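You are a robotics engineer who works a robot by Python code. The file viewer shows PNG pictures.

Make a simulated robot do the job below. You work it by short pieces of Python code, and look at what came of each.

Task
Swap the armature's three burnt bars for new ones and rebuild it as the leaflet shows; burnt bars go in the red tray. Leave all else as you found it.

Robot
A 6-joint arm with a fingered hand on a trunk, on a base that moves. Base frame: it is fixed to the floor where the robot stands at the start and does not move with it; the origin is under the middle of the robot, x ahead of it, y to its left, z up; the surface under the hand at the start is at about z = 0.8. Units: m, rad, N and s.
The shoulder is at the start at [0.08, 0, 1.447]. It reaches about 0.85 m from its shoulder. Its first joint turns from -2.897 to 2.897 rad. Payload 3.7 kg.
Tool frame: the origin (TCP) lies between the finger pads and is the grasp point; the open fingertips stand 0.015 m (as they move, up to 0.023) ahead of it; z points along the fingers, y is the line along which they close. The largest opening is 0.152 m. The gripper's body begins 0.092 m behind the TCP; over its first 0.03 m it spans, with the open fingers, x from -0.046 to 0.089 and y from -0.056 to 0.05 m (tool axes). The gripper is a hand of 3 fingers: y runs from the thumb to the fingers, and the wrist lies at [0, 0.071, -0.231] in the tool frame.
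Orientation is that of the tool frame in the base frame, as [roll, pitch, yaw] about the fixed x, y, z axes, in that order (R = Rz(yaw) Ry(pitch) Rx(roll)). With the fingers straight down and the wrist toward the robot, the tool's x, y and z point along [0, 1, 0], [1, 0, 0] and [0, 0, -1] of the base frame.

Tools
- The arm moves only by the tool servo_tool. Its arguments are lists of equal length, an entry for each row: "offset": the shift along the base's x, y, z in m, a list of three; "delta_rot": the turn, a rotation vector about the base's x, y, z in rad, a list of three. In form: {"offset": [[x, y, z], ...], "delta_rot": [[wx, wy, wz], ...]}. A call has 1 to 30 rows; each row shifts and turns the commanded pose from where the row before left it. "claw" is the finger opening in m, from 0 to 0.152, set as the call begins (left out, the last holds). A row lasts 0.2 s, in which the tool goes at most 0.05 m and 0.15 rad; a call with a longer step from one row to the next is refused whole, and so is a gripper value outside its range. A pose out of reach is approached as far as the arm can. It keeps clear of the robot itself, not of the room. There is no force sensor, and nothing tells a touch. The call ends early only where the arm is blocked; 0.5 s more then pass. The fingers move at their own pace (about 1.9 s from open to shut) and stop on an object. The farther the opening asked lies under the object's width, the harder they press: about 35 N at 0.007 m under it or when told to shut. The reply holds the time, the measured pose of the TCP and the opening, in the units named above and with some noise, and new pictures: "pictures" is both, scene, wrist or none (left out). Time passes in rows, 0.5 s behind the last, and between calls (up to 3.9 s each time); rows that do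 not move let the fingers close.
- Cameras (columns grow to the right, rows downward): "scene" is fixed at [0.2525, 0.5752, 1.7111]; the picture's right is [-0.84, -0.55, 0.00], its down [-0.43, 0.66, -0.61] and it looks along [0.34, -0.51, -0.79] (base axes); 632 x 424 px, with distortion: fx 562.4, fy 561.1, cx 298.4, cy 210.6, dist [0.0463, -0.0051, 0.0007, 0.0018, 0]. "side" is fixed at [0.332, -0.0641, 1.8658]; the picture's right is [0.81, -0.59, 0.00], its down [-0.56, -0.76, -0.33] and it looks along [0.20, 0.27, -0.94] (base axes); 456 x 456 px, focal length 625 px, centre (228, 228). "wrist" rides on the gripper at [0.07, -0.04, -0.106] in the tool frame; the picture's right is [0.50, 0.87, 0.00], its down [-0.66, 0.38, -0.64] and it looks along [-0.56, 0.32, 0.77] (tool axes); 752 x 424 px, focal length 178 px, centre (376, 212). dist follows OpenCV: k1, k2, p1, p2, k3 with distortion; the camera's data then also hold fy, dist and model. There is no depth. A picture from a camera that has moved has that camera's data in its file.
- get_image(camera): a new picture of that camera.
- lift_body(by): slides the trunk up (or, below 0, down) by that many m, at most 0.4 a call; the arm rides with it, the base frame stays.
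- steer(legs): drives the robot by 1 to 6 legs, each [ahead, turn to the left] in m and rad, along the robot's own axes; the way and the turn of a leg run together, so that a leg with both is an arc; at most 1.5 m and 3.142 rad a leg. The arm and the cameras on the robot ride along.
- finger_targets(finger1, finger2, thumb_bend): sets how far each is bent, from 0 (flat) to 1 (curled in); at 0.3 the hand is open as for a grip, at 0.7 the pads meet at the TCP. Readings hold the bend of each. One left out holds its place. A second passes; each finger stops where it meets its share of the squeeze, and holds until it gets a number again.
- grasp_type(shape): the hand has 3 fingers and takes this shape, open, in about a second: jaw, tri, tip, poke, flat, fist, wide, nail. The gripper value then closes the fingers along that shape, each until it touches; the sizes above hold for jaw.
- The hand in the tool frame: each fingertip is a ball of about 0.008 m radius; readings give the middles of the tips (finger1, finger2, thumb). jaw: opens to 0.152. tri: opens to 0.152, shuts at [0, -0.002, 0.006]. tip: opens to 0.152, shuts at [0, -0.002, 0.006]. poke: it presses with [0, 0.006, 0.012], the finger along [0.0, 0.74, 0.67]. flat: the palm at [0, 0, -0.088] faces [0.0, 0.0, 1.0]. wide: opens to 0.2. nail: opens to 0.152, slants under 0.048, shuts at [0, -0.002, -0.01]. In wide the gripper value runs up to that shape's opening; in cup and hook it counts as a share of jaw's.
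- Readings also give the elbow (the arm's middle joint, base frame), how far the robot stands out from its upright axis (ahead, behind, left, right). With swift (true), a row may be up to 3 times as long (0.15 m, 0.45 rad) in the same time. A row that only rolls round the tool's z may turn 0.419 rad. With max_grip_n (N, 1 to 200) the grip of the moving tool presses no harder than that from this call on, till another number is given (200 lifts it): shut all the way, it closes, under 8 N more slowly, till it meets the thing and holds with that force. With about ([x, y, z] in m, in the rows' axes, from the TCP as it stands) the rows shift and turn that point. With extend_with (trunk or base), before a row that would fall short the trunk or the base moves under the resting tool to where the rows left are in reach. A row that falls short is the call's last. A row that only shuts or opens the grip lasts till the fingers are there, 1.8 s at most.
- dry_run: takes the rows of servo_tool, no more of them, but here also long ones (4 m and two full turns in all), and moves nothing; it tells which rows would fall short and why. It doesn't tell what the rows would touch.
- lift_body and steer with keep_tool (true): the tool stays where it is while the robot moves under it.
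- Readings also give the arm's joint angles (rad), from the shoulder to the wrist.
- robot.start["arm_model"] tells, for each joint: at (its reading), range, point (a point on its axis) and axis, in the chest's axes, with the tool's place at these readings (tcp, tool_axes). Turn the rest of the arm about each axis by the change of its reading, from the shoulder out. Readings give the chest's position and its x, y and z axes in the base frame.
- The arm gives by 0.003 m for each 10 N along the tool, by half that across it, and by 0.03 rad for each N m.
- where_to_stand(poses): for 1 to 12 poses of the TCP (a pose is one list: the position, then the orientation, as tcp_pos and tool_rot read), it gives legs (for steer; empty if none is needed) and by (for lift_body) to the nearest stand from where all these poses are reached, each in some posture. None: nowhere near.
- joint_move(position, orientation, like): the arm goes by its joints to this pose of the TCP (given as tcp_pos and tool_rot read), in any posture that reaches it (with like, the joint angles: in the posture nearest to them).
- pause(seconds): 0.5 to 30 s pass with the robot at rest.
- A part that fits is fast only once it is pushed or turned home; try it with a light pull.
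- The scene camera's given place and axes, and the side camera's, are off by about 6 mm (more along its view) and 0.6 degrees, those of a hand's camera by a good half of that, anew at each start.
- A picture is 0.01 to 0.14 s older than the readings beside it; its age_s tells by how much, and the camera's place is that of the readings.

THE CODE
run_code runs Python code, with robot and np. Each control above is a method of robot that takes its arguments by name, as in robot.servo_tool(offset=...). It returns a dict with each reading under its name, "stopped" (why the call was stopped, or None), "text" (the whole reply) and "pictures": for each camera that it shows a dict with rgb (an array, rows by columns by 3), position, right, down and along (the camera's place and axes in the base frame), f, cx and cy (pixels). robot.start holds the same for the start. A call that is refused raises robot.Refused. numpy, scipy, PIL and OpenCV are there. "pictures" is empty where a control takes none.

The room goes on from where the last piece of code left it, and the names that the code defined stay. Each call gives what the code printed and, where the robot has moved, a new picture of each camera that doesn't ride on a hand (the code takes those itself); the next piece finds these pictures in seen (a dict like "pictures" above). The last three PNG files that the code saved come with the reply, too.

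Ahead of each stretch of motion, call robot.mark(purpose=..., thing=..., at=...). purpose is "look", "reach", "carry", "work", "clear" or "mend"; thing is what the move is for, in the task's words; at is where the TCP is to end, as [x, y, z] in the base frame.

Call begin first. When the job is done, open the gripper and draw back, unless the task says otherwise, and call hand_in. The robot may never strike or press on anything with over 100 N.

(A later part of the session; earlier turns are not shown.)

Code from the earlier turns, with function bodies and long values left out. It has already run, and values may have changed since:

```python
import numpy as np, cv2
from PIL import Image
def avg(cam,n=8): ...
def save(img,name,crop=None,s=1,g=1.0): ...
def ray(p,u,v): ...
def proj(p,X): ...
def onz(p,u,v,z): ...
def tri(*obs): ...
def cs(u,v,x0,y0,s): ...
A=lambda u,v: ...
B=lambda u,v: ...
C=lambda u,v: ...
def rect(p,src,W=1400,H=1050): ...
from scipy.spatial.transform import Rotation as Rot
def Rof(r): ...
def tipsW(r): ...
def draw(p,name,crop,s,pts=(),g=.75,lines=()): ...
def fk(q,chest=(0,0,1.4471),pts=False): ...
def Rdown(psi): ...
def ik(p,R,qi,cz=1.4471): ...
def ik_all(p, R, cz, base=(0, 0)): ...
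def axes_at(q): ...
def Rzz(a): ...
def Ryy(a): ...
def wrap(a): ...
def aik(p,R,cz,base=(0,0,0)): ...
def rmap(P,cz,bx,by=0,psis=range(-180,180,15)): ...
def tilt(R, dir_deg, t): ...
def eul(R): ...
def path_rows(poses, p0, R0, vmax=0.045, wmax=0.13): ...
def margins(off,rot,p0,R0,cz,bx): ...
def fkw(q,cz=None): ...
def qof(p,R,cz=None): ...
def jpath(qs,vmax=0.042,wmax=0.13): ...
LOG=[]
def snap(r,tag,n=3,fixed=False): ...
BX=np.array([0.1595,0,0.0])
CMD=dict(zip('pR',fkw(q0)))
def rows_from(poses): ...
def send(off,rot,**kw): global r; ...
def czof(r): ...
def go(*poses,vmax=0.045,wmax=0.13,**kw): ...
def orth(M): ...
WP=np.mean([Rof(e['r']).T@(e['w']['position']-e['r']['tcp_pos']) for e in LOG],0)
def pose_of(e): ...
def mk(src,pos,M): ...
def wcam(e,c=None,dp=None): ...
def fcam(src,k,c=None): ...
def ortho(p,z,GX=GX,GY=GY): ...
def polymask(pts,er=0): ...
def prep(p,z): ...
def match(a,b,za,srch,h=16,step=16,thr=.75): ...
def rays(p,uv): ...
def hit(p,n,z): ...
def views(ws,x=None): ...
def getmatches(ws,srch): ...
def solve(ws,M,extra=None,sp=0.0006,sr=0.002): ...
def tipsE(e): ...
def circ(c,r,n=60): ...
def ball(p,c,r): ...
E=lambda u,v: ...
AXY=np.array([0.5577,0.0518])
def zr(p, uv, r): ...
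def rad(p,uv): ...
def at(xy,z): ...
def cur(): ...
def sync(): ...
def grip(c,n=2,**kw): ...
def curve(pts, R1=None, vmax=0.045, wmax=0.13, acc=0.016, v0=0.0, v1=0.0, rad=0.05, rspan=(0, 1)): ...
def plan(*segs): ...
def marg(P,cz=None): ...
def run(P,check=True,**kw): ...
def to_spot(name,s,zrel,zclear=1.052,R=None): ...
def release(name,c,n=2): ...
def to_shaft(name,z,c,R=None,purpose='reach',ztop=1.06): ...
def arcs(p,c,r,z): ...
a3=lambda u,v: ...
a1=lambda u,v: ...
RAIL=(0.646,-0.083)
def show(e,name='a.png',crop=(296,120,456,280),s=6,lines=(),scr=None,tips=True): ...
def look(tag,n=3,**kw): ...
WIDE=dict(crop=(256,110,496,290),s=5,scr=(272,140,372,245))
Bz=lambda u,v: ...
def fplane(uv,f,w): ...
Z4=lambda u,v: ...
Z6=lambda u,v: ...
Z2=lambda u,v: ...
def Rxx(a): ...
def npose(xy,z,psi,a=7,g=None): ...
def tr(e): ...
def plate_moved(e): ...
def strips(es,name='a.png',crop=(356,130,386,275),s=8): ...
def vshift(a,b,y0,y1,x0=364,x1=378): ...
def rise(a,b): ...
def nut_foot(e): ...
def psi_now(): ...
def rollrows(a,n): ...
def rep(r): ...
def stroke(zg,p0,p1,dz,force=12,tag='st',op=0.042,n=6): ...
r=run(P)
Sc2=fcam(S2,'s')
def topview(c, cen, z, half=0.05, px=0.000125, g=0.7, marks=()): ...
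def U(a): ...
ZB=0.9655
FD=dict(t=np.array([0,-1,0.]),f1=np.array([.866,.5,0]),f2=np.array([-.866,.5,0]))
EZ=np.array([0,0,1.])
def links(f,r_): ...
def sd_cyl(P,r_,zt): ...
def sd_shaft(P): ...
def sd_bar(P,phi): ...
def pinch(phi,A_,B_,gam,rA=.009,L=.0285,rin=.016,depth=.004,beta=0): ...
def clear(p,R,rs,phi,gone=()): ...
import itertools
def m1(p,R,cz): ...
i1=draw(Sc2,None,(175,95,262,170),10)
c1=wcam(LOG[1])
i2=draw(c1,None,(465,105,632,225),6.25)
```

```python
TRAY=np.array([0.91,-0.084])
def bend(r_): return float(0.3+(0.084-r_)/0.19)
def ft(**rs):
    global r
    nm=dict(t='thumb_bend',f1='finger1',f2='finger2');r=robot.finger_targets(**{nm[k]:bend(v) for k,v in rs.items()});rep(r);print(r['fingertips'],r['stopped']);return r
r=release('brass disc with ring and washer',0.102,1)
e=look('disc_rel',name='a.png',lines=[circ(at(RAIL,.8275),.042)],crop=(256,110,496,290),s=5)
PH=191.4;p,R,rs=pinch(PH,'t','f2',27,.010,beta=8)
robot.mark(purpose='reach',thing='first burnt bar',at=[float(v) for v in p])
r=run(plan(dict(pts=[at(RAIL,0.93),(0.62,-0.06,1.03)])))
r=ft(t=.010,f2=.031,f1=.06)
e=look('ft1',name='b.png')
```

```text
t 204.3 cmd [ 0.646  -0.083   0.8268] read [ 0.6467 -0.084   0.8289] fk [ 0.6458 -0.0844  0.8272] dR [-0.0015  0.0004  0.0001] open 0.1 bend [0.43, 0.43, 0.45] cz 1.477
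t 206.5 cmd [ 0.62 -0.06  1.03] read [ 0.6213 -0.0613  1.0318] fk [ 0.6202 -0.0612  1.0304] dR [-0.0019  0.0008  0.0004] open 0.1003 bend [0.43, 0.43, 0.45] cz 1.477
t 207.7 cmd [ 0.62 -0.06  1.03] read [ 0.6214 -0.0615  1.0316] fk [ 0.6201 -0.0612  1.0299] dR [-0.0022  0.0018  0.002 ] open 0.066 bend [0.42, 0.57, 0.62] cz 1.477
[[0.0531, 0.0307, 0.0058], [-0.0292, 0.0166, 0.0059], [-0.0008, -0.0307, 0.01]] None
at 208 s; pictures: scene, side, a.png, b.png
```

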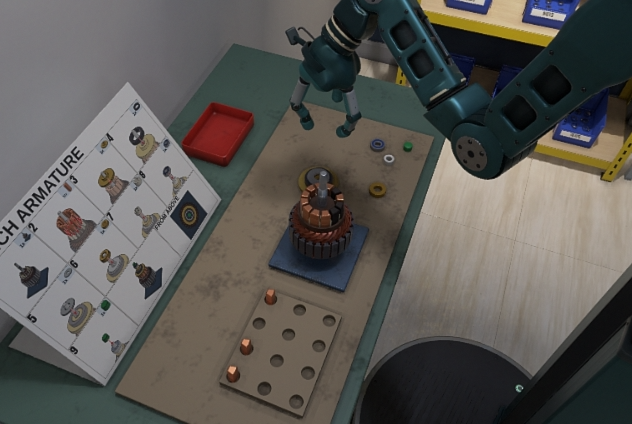

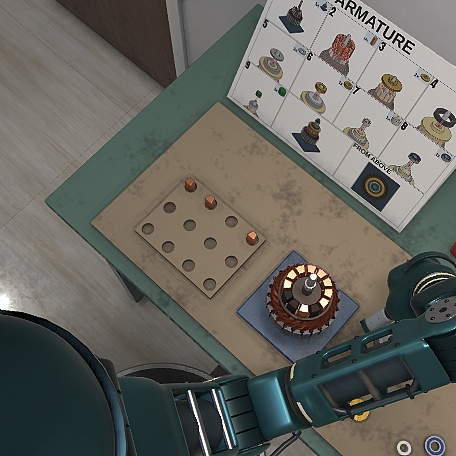

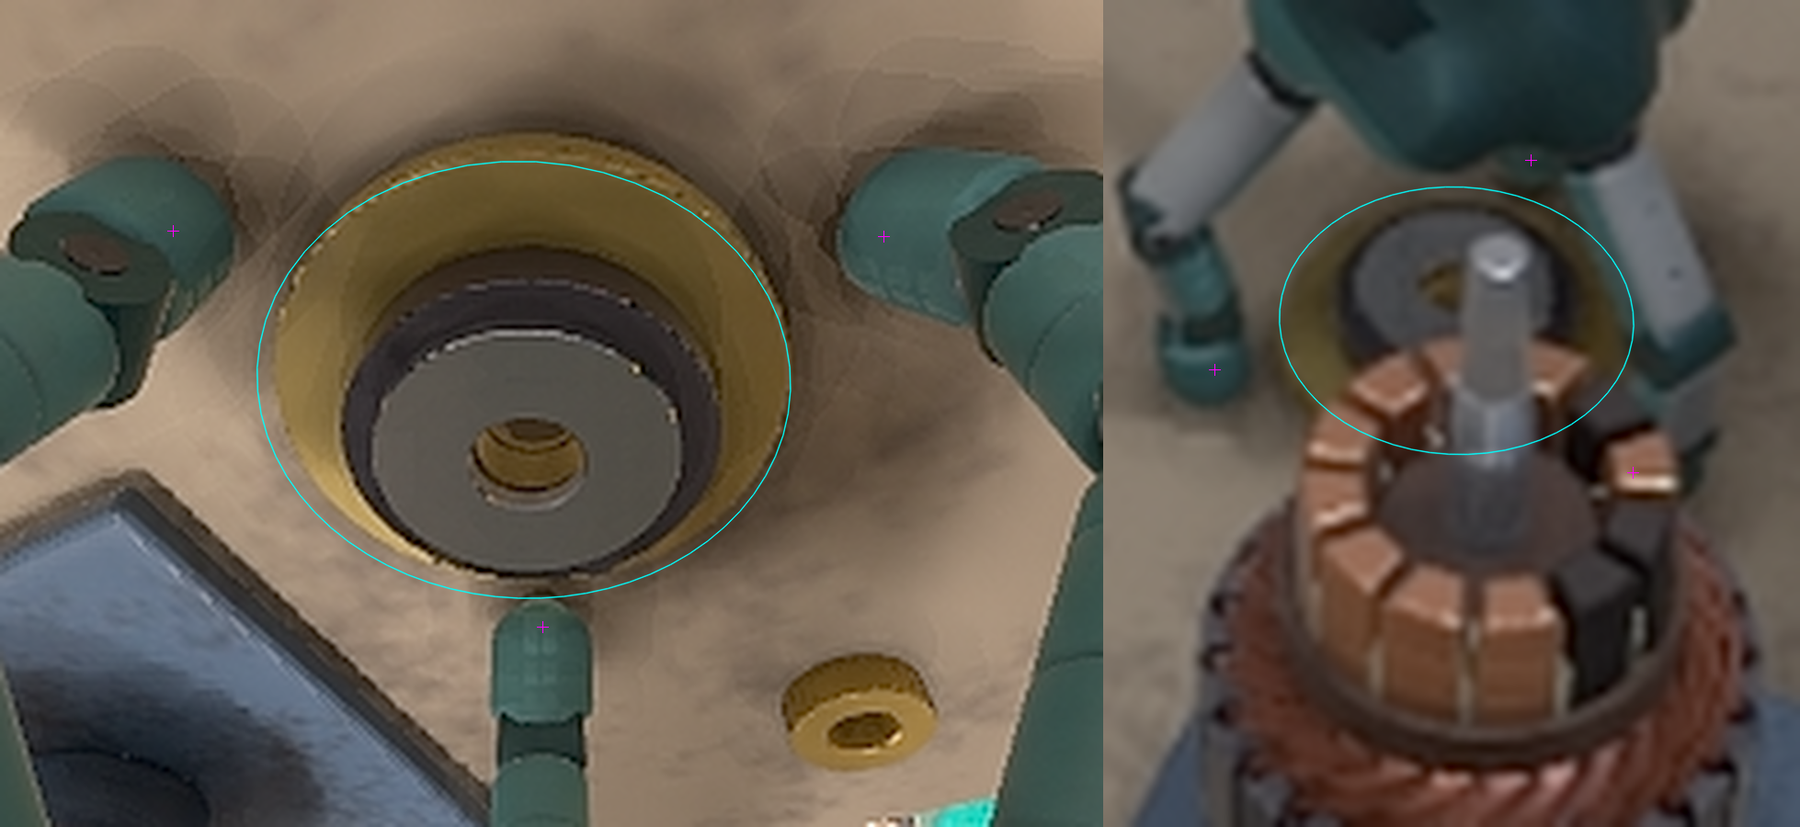

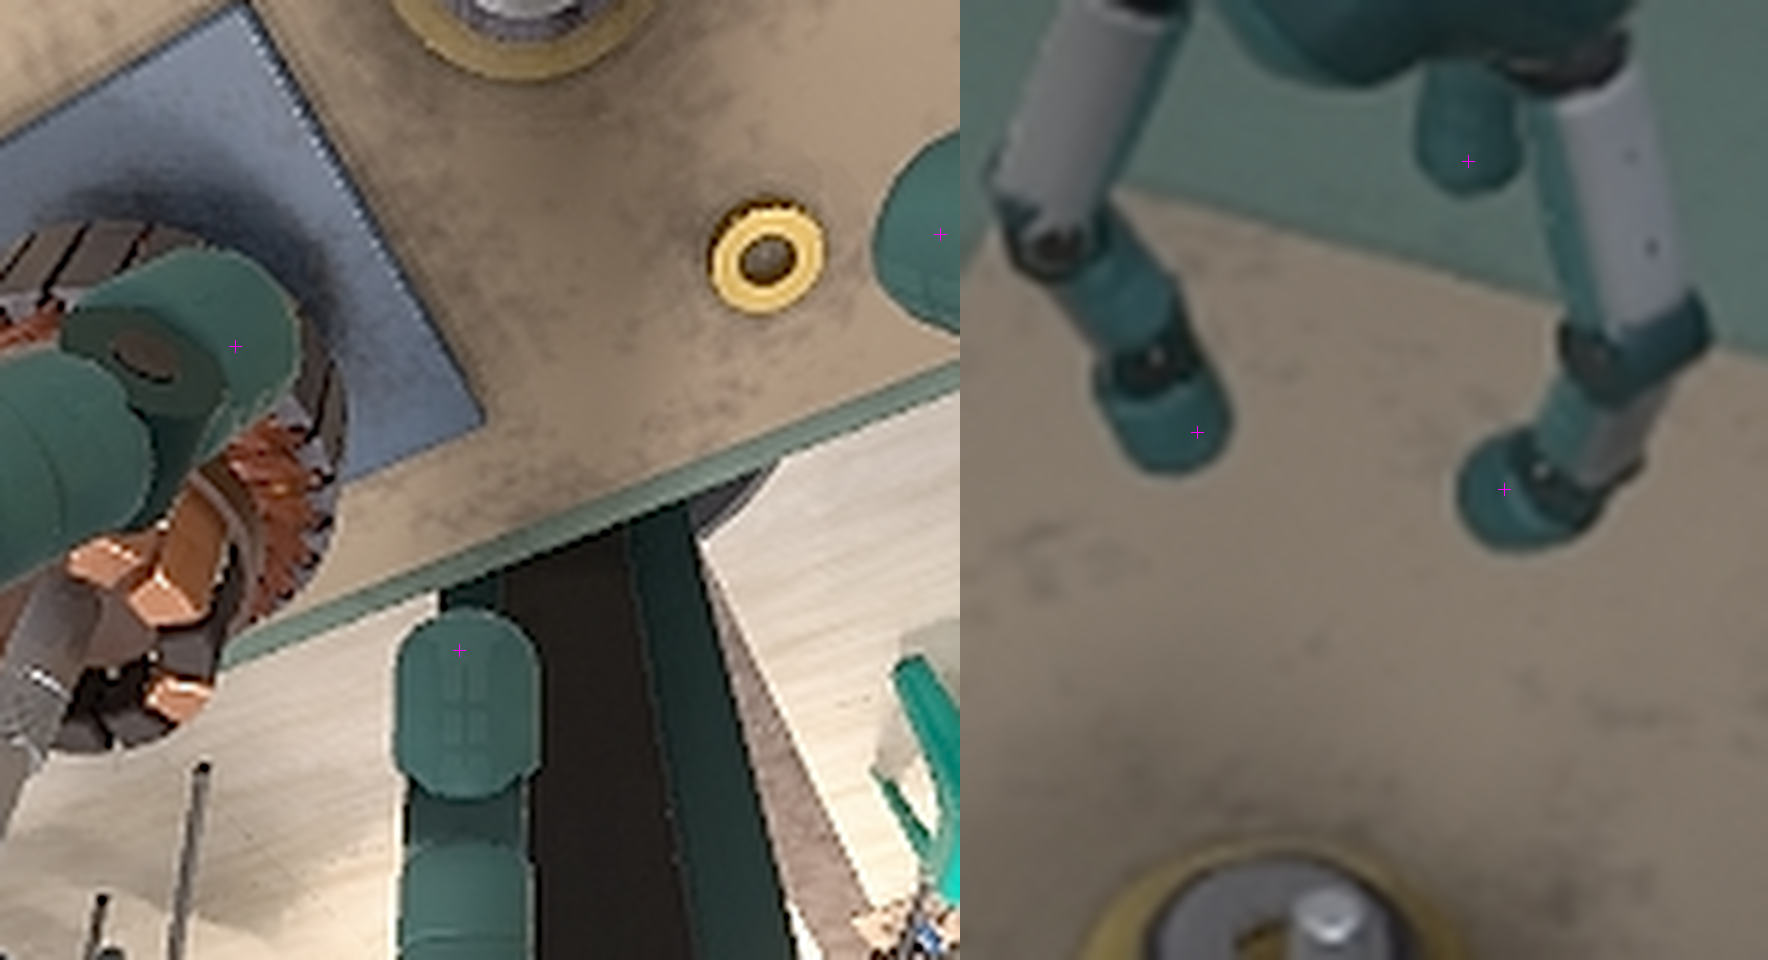

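```python
def path_clear(P,rs):
    out=[]
    for p,R in P:
        pts=[];rad_=[]
        for f,r_ in rs.items():
            a,b=links(f,r_);pts.append(a);rad_.append(b)
        pts+=[np.array([[0,0,-.135],[.075,-.043,-.112]])];rad_+=[np.array([.05,.018])]
        X=np.vstack(pts)@R.T+p;Q=np.concatenate(rad_)
        out.append(int(round(1e3*min((sd_shaft(X)-Q).min(),(sd_cyl(X,.037,ZB)-Q).min(),(sd_cyl(X,.063,.925)-Q).min()))))
    return out
er=np.r_[U(PH),0];pre=p+er*0.006+EZ*0.018
P=plan(dict(pts=[(0.575,-0.02,1.06),pre+er*0.012+EZ*0.085,pre+er*.006+EZ*0.03,pre],R1=R,rspan=(0,.7),rad=.03))
print(marg(P));print(path_clear(P,dict(t=.012,f2=.031,f1=.06)))
if min(path_clear(P,dict(t=.012,f2=.031,f1=.06)))>=2:
    r=run(P);print(r['fingertips'])
    def ringlines(z=None):
        z=ZB if z is None else z
        V=np.array([[.024,-.005],[.024,.005],[.0357,.0081],[.0366,0],[.0357,-.0081],[.024,-.005]])
        return [np.c_[AXY+np.outer(V[:,0],U(a))+np.outer(V[:,1],U(a+90)),np.full(6,z)] for a in 11.4+30*np.arange(12)]
    e=look('b1_pre',lines=ringlines(),scr=(290,150,370,240));print(tipsE(e))
```

```text
[0.26, 0.25, 0.24, 0.16, 0.14, 0.26, 0.34, 0.38]
[82, 70, 53, 31, 23, 10, 5, 3]
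t 209.8 cmd [0.5285 0.0426 0.9868] read [0.5289 0.0434 0.9885] fk [0.5291 0.0431 0.9878] dR [-0.001  -0.0015  0.0007] open 0.0531 bend [0.42, 0.57, 0.68] cz 1.477
[[0.0531, 0.0307, 0.0058], [-0.0292, 0.0166, 0.0059], [-0.0004, -0.0122, 0.0063]]
[[ 0.5498 -0.0099  1.0115]
 [ 0.4982  0.0435  0.9734]
 [ 0.5379  0.0497  0.9796]]
at 210 s; pictures: scene, side, a.png
```

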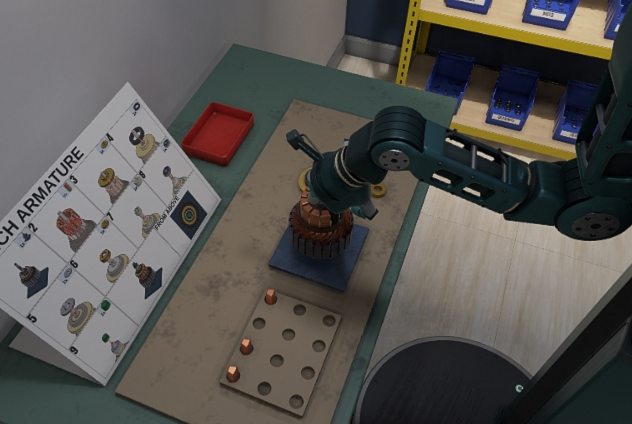

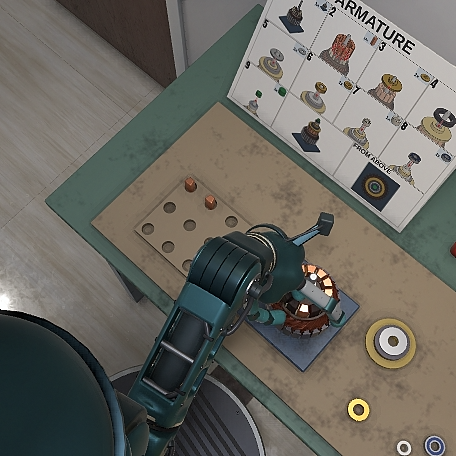

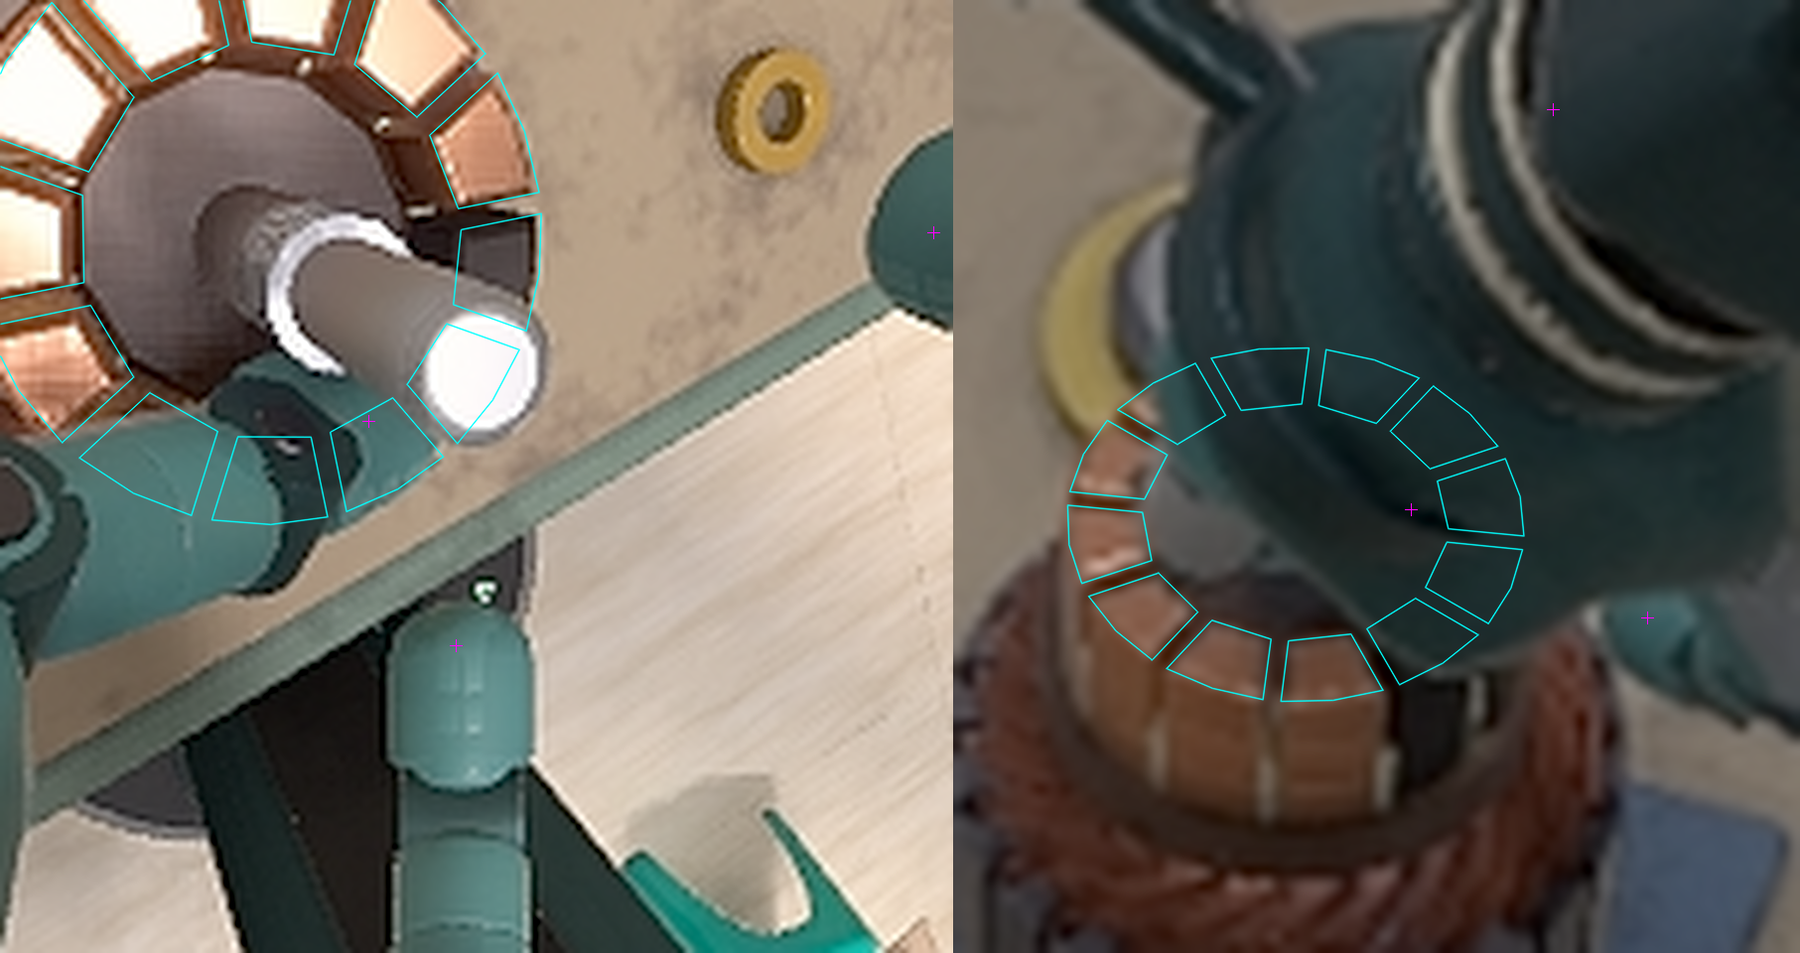

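```python
e=look('b1pre2',name='a.png',lines=ringlines(ZB),**WIDE)
```

```text
at 210 s; pictures: a.png
```

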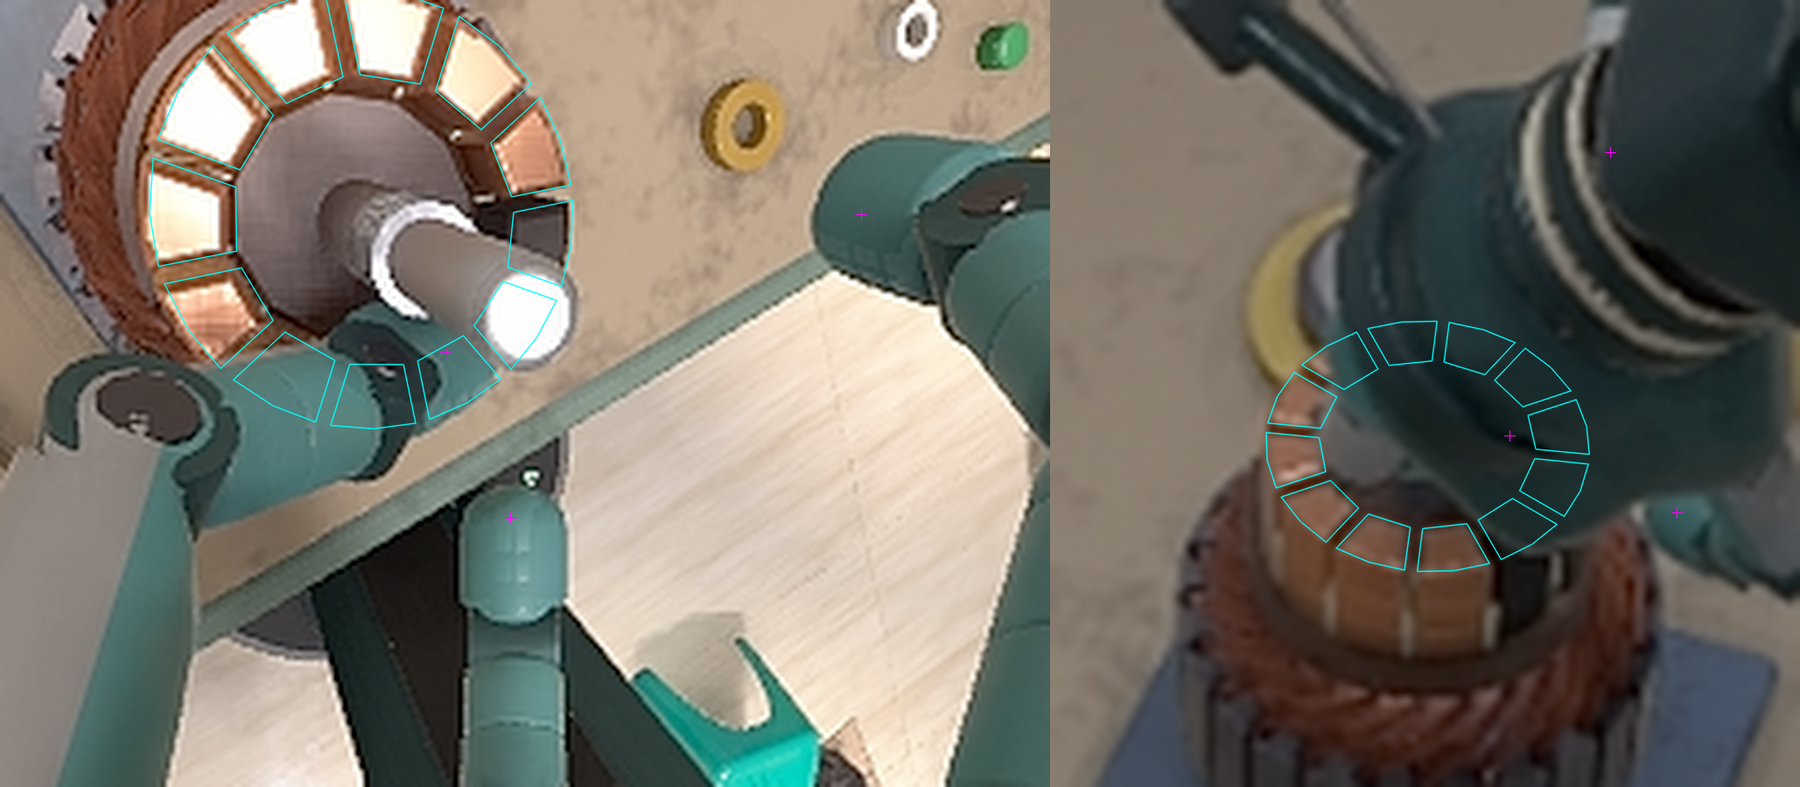

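```python
pf,Rf=cur()
T=tipsE(e);print(T, r['fingertips'])
tt=np.array(r['fingertips'][2])
def polar(x): d=x[:2]-AXY;return (round(float(np.hypot(*d))*1e3,1),round(float(np.degrees(np.arctan2(d[1],d[0]))%360),1),round(float(x[2]),4))
print([polar(x) for x in T])
tgt=at(AXY+U(PH)*.016,ZB-.004);d=tgt-T[2];print(d)
for f in np.linspace(0,1,7):
    print(f,clear(pf+d*f,Rf,{'t':.0122,'f2':.0336,'f1':.061},PH))
for rb in (.026,.022,.020,.018):
    print(rb,polar(pf+d+Rf@(FD['f2']*rb+EZ*.006)))
```

```text
[[ 0.5498 -0.0099  1.0115]
 [ 0.4982  0.0435  0.9734]
 [ 0.5379  0.0497  0.9796]] [[0.0531, 0.0307, 0.0058], [-0.0292, 0.0166, 0.0059], [-0.0004, -0.0122, 0.0063]]
[(62.2, 262.7, 1.0115), (60.1, 187.9, 0.9734), (19.9, 186.1, 0.9796)]
[ 0.0041 -0.001  -0.0181]
0.0 {'t': (2.5, 8.2, 7.2), 'f2': (44.4, 19.3, 17.0), 'f1': (35.5, 44.3, 61.9)}
0.16666666666666666 {'t': (1.8, 5.8, 4.6), 'f2': (43.7, 18.1, 15.6), 'f1': (34.3, 41.7, 60.3)}
0.3333333333333333 {'t': (1.1, 3.9, 2.2), 'f2': (43.1, 17.2, 14.5), 'f1': (33.1, 39.2, 58.9)}
0.5 {'t': (0.4, 2.4, 0.4), 'f2': (42.4, 16.7, 13.7), 'f1': (31.2, 36.7, 57.5)}
0.6666666666666666 {'t': (-0.3, 1.6, -0.6), 'f2': (41.8, 16.2, 13.1), 'f1': (28.9, 34.3, 56.2)}
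0.8333333333333333 {'t': (-1.0, 1.3, -0.4), 'f2': (41.2, 15.7, 12.4), 'f1': (26.8, 32.1, 55.1)}
1.0 {'t': (-1.7, 1.0, 0.2), 'f2': (40.5, 15.2, 11.8), 'f1': (24.7, 29.9, 54.1)}
0.026 (49.3, 191.9, 0.9573)
0.022 (45.6, 193.3, 0.9584)
0.02 (43.8, 194.1, 0.959)
0.018 (42.0, 194.9, 0.9595)
at 210 s; pictures: none, as the robot has not moved
```

```python
tgt=at(AXY+U(PH)*.0163,ZB-.0035);d=tgt-T[2];p1=CMD['p']+d
robot.mark(purpose='reach',thing='first burnt bar',at=[float(v) for v in p1])
c0=CMD['p'].copy()
P=[(c0+np.array([d[0]*.5,d[1]*.5,d[2]*.3]),CMD['R']),(c0+np.array([d[0]*.9,d[1]*.9,d[2]*.6]),CMD['R']),(c0+np.array([d[0],d[1],d[2]*.83]),CMD['R']),(p1,CMD['R'])]
run(P)
e=look('b1in',name='a.png',lines=ringlines(ZB),**WIDE)
print([polar(x) for x in tipsE(e)],r['fingertips'],CMD['p']-cur()[0],Rot.from_matrix(cur()[1]@CMD['R'].T).as_rotvec())
```

```text
t 211.0 cmd [0.5322 0.0415 0.9692] read [0.5333 0.0408 0.9711] fk [0.5314 0.0407 0.9697] dR [-0.0003  0.0023  0.0015] open 0.0531 bend [0.42, 0.57, 0.68] cz 1.477
[(64.3, 265.1, 0.9933), (58.3, 190.5, 0.9554), (18.0, 194.4, 0.9615)] [[0.0531, 0.0307, 0.0058], [-0.0292, 0.0166, 0.0059], [-0.0004, -0.0122, 0.0063]] [ 0.0008  0.0008 -0.0005] [-0.0003  0.0023  0.0015]
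at 211 s; pictures: scene, side, a.png
```

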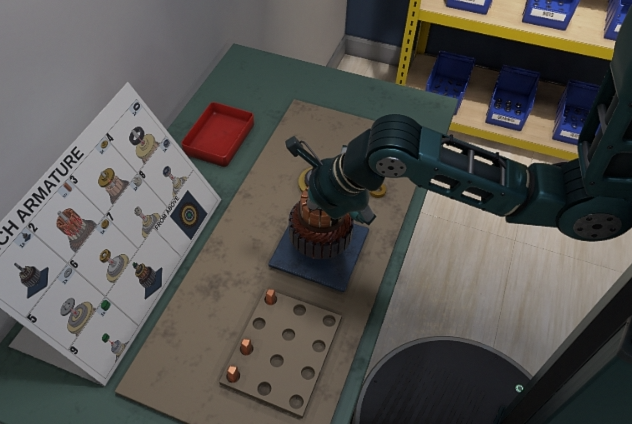

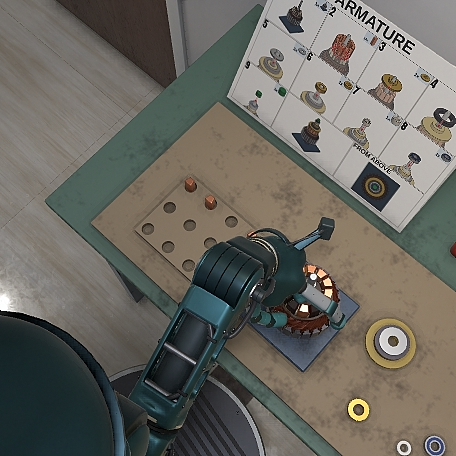

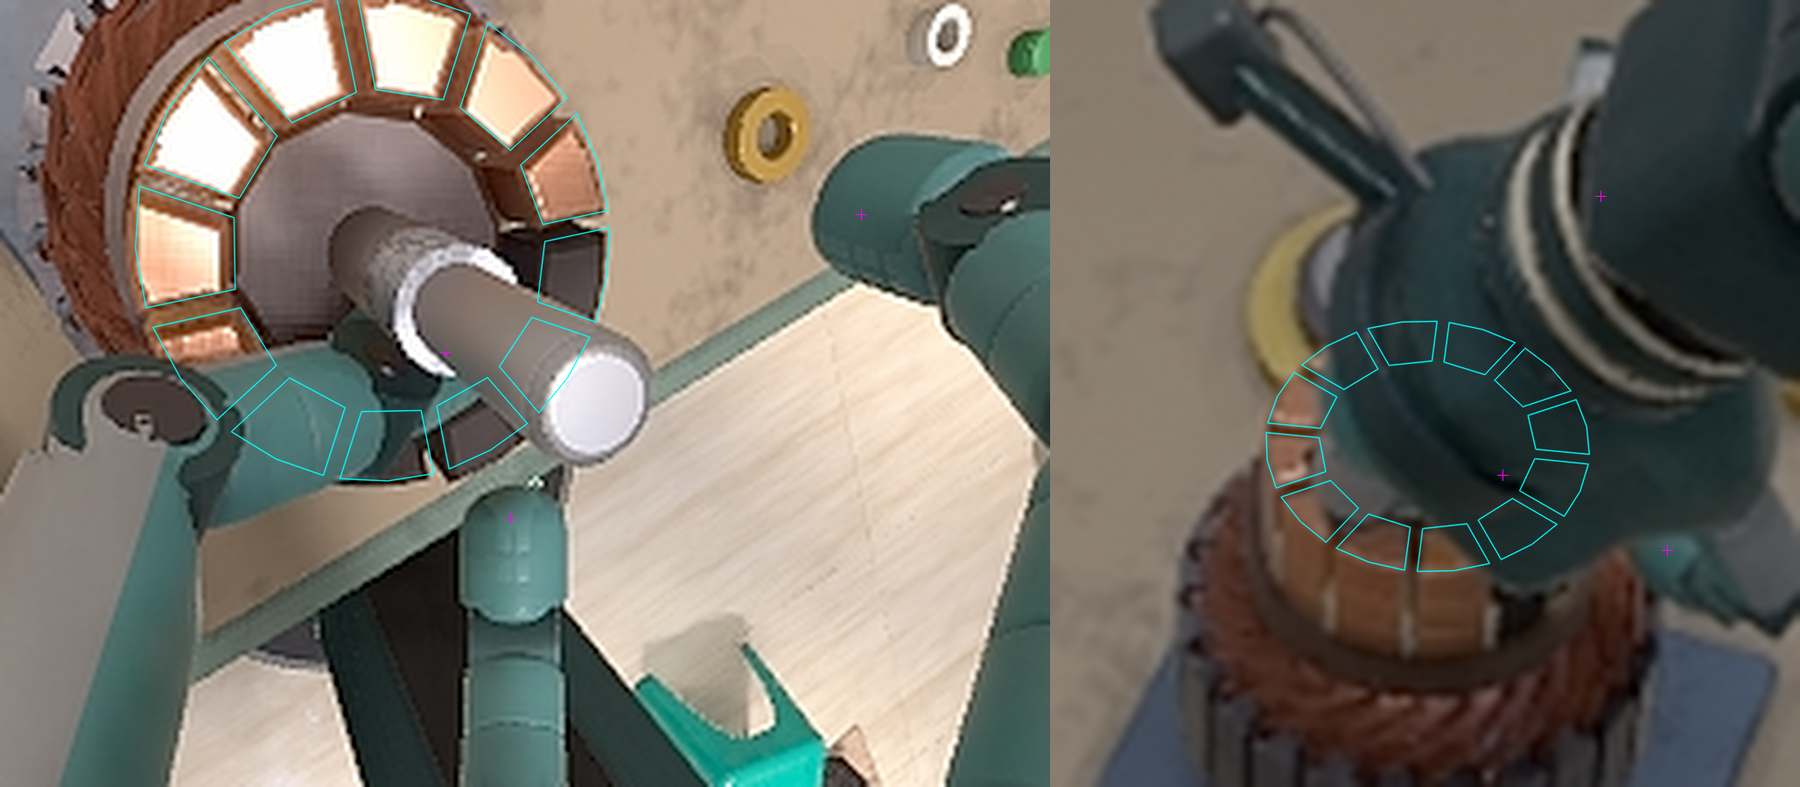

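```python
robot.mark(purpose='reach',thing='first burnt bar',at=[float(v) for v in CMD['p']])
ft(f2=.008,t=.006)
e=look('b1grip',name='a.png',lines=ringlines(ZB),**WIDE)
print([polar(x) for x in tipsE(e)],r['fingertips'],CMD['p']-cur()[0],Rot.from_matrix(cur()[1]@CMD['R'].T).as_rotvec())
print(r['text'])
```

```text
t 212.3 cmd [0.5322 0.0415 0.9692] read [0.5334 0.0396 0.9713] fk [0.5329 0.0416 0.9702] dR [-0.0001  0.      0.0012] open 0.0517 bend [0.42, 0.62, 0.68] cz 1.477
[[0.0531, 0.0307, 0.0058], [-0.0193, 0.0115, 0.0091], [0.0003, -0.0098, 0.0045]] None
[(63.3, 266.3, 0.9939), (46.2, 195.6, 0.9563), (18.1, 196.0, 0.9644)] [[0.0531, 0.0307, 0.0058], [-0.0193, 0.0115, 0.0091], [0.0003, -0.0098, 0.0045]] [-0.0006 -0.0002 -0.0011] [-0.0001  0.      0.0012]
clock: 212.3
tcp_pos: [0.5334, 0.0396, 0.9713]
tool_rot: [2.918, -0.438, -0.615]
opening: 0.0517
shape: fingers
bend: [0.42, 0.62, 0.68]
fingertips: [[0.0531, 0.0307, 0.0058], [-0.0193, 0.0115, 0.0091], [0.0003, -0.0098, 0.0045]]
joint angles: [-0.407, -0.225, 0.0, 2.124, -0.089, -1.269, 2.484]
elbow: [0.2013, -0.0189, 1.138]
trunk travel left (down, up): [-0.838, 0.002]
robot x, y, heading: [0.1567, -0.001, 0.002]
stands out: [0.454, 0.268, 0.304, 0.304]
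chest position: [0.1604, 0.0003, 1.4792]
chest axes: [[1.0, 0.0, -0.0001], [0.0, 1.0, 0.0], [0.0001, 0.0, 1.0]]
at 212 s; pictures: scene, side, a.png
```

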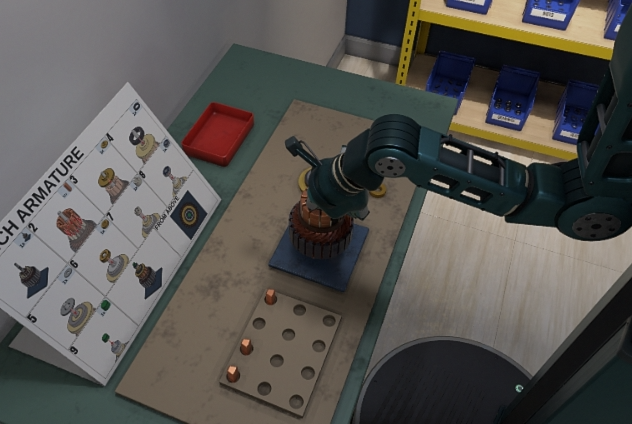

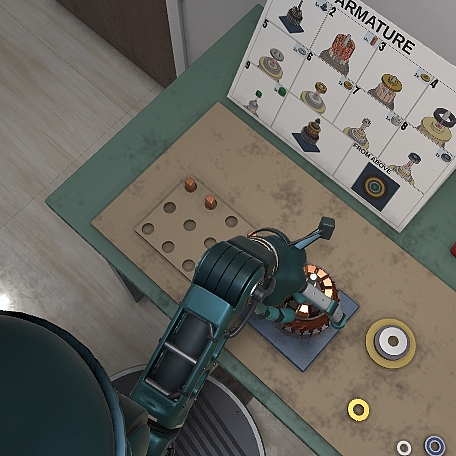

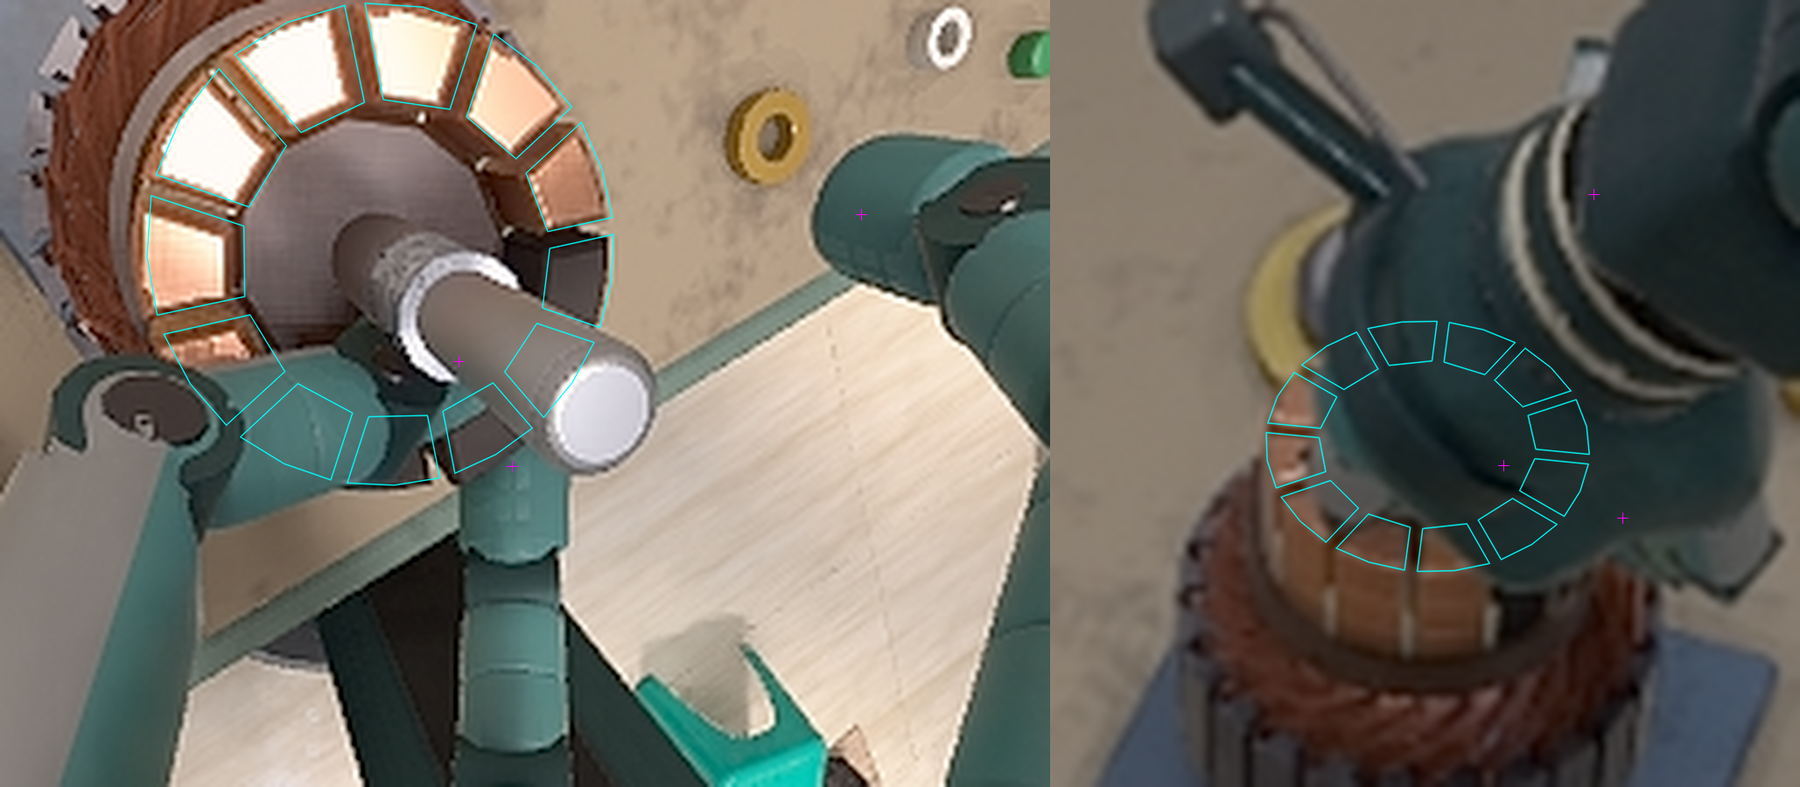

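```python
robot.mark(purpose='work',thing='first burnt bar',at=[float(v) for v in CMD['p']+[0,0,.04]])
send([[0,0,.002],[0,0,.003],[0,0,.004],[0,0,.004]],[[0,0,0]]*4)
e=look('b1lift',name='a.png',lines=ringlines(ZB),**WIDE)
print([polar(x) for x in tipsE(e)],r['fingertips'],CMD['p']-cur()[0],Rot.from_matrix(cur()[1]@CMD['R'].T).as_rotvec())
```

```text
t 213.7 cmd [0.5322 0.0415 0.9822] read [0.5337 0.0415 0.9828] fk [0.5329 0.0417 0.9824] dR [-0.0008  0.0012  0.0026] open 0.0498 bend [0.42, 0.61, 0.7] cz 1.477
[(63.1, 266.5, 1.0061), (45.1, 196.9, 0.9668), (21.7, 201.8, 0.9769)] [[0.0531, 0.0307, 0.0058], [-0.0187, 0.0108, 0.0112], [0.0, -0.0056, 0.005]] [-0.0007 -0.0002 -0.0003] [-0.0008  0.0012  0.0026]
at 214 s; pictures: scene, side, a.png
```

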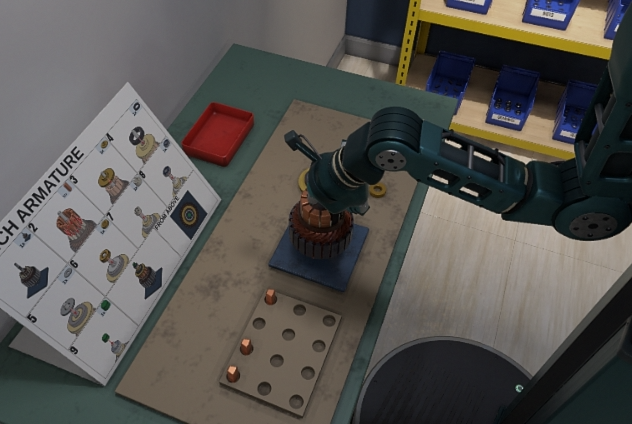

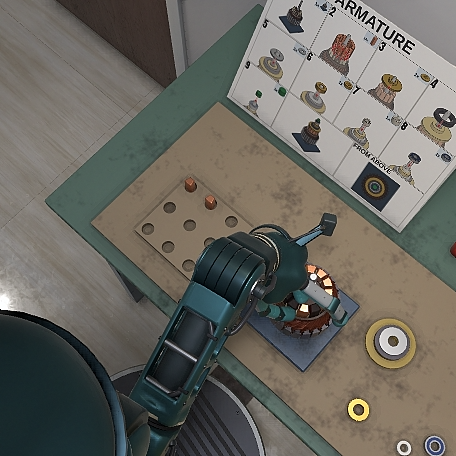

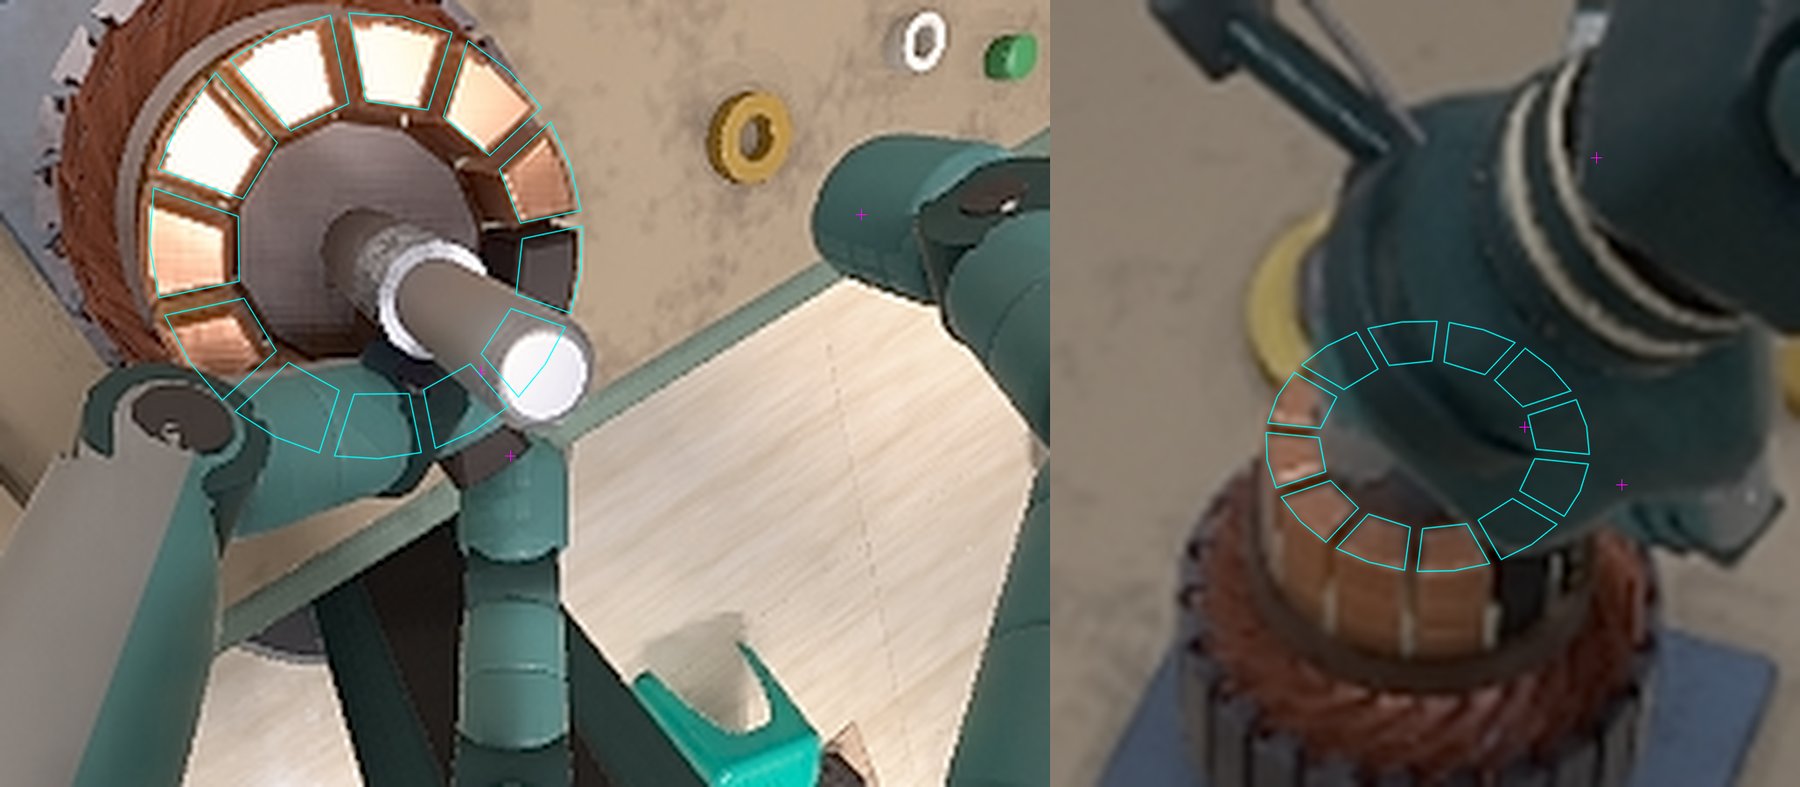

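```python
es=[x for x in LOG if x['tag'] in('b1in','b1grip','b1lift')]
ims=[draw(wcam(x),None,(322,170,382,225),10,tipsE(x),g=.6) for x in es]
Image.fromarray(np.hstack(ims)).save('a.png')
ims=[draw(fcam(x['s'],'s'),None,(315,190,375,245),10,[],g=.55) for x in es]
Image.fromarray(np.hstack(ims)).save('b.png')
ims=[draw(fcam(x['d'],'d'),None,(262,280,322,340),10,[],g=.55) for x in es]
Image.fromarray(np.hstack(ims)).save('c.png')
```

```text
at 214 s; pictures: a.png, b.png, c.png
```

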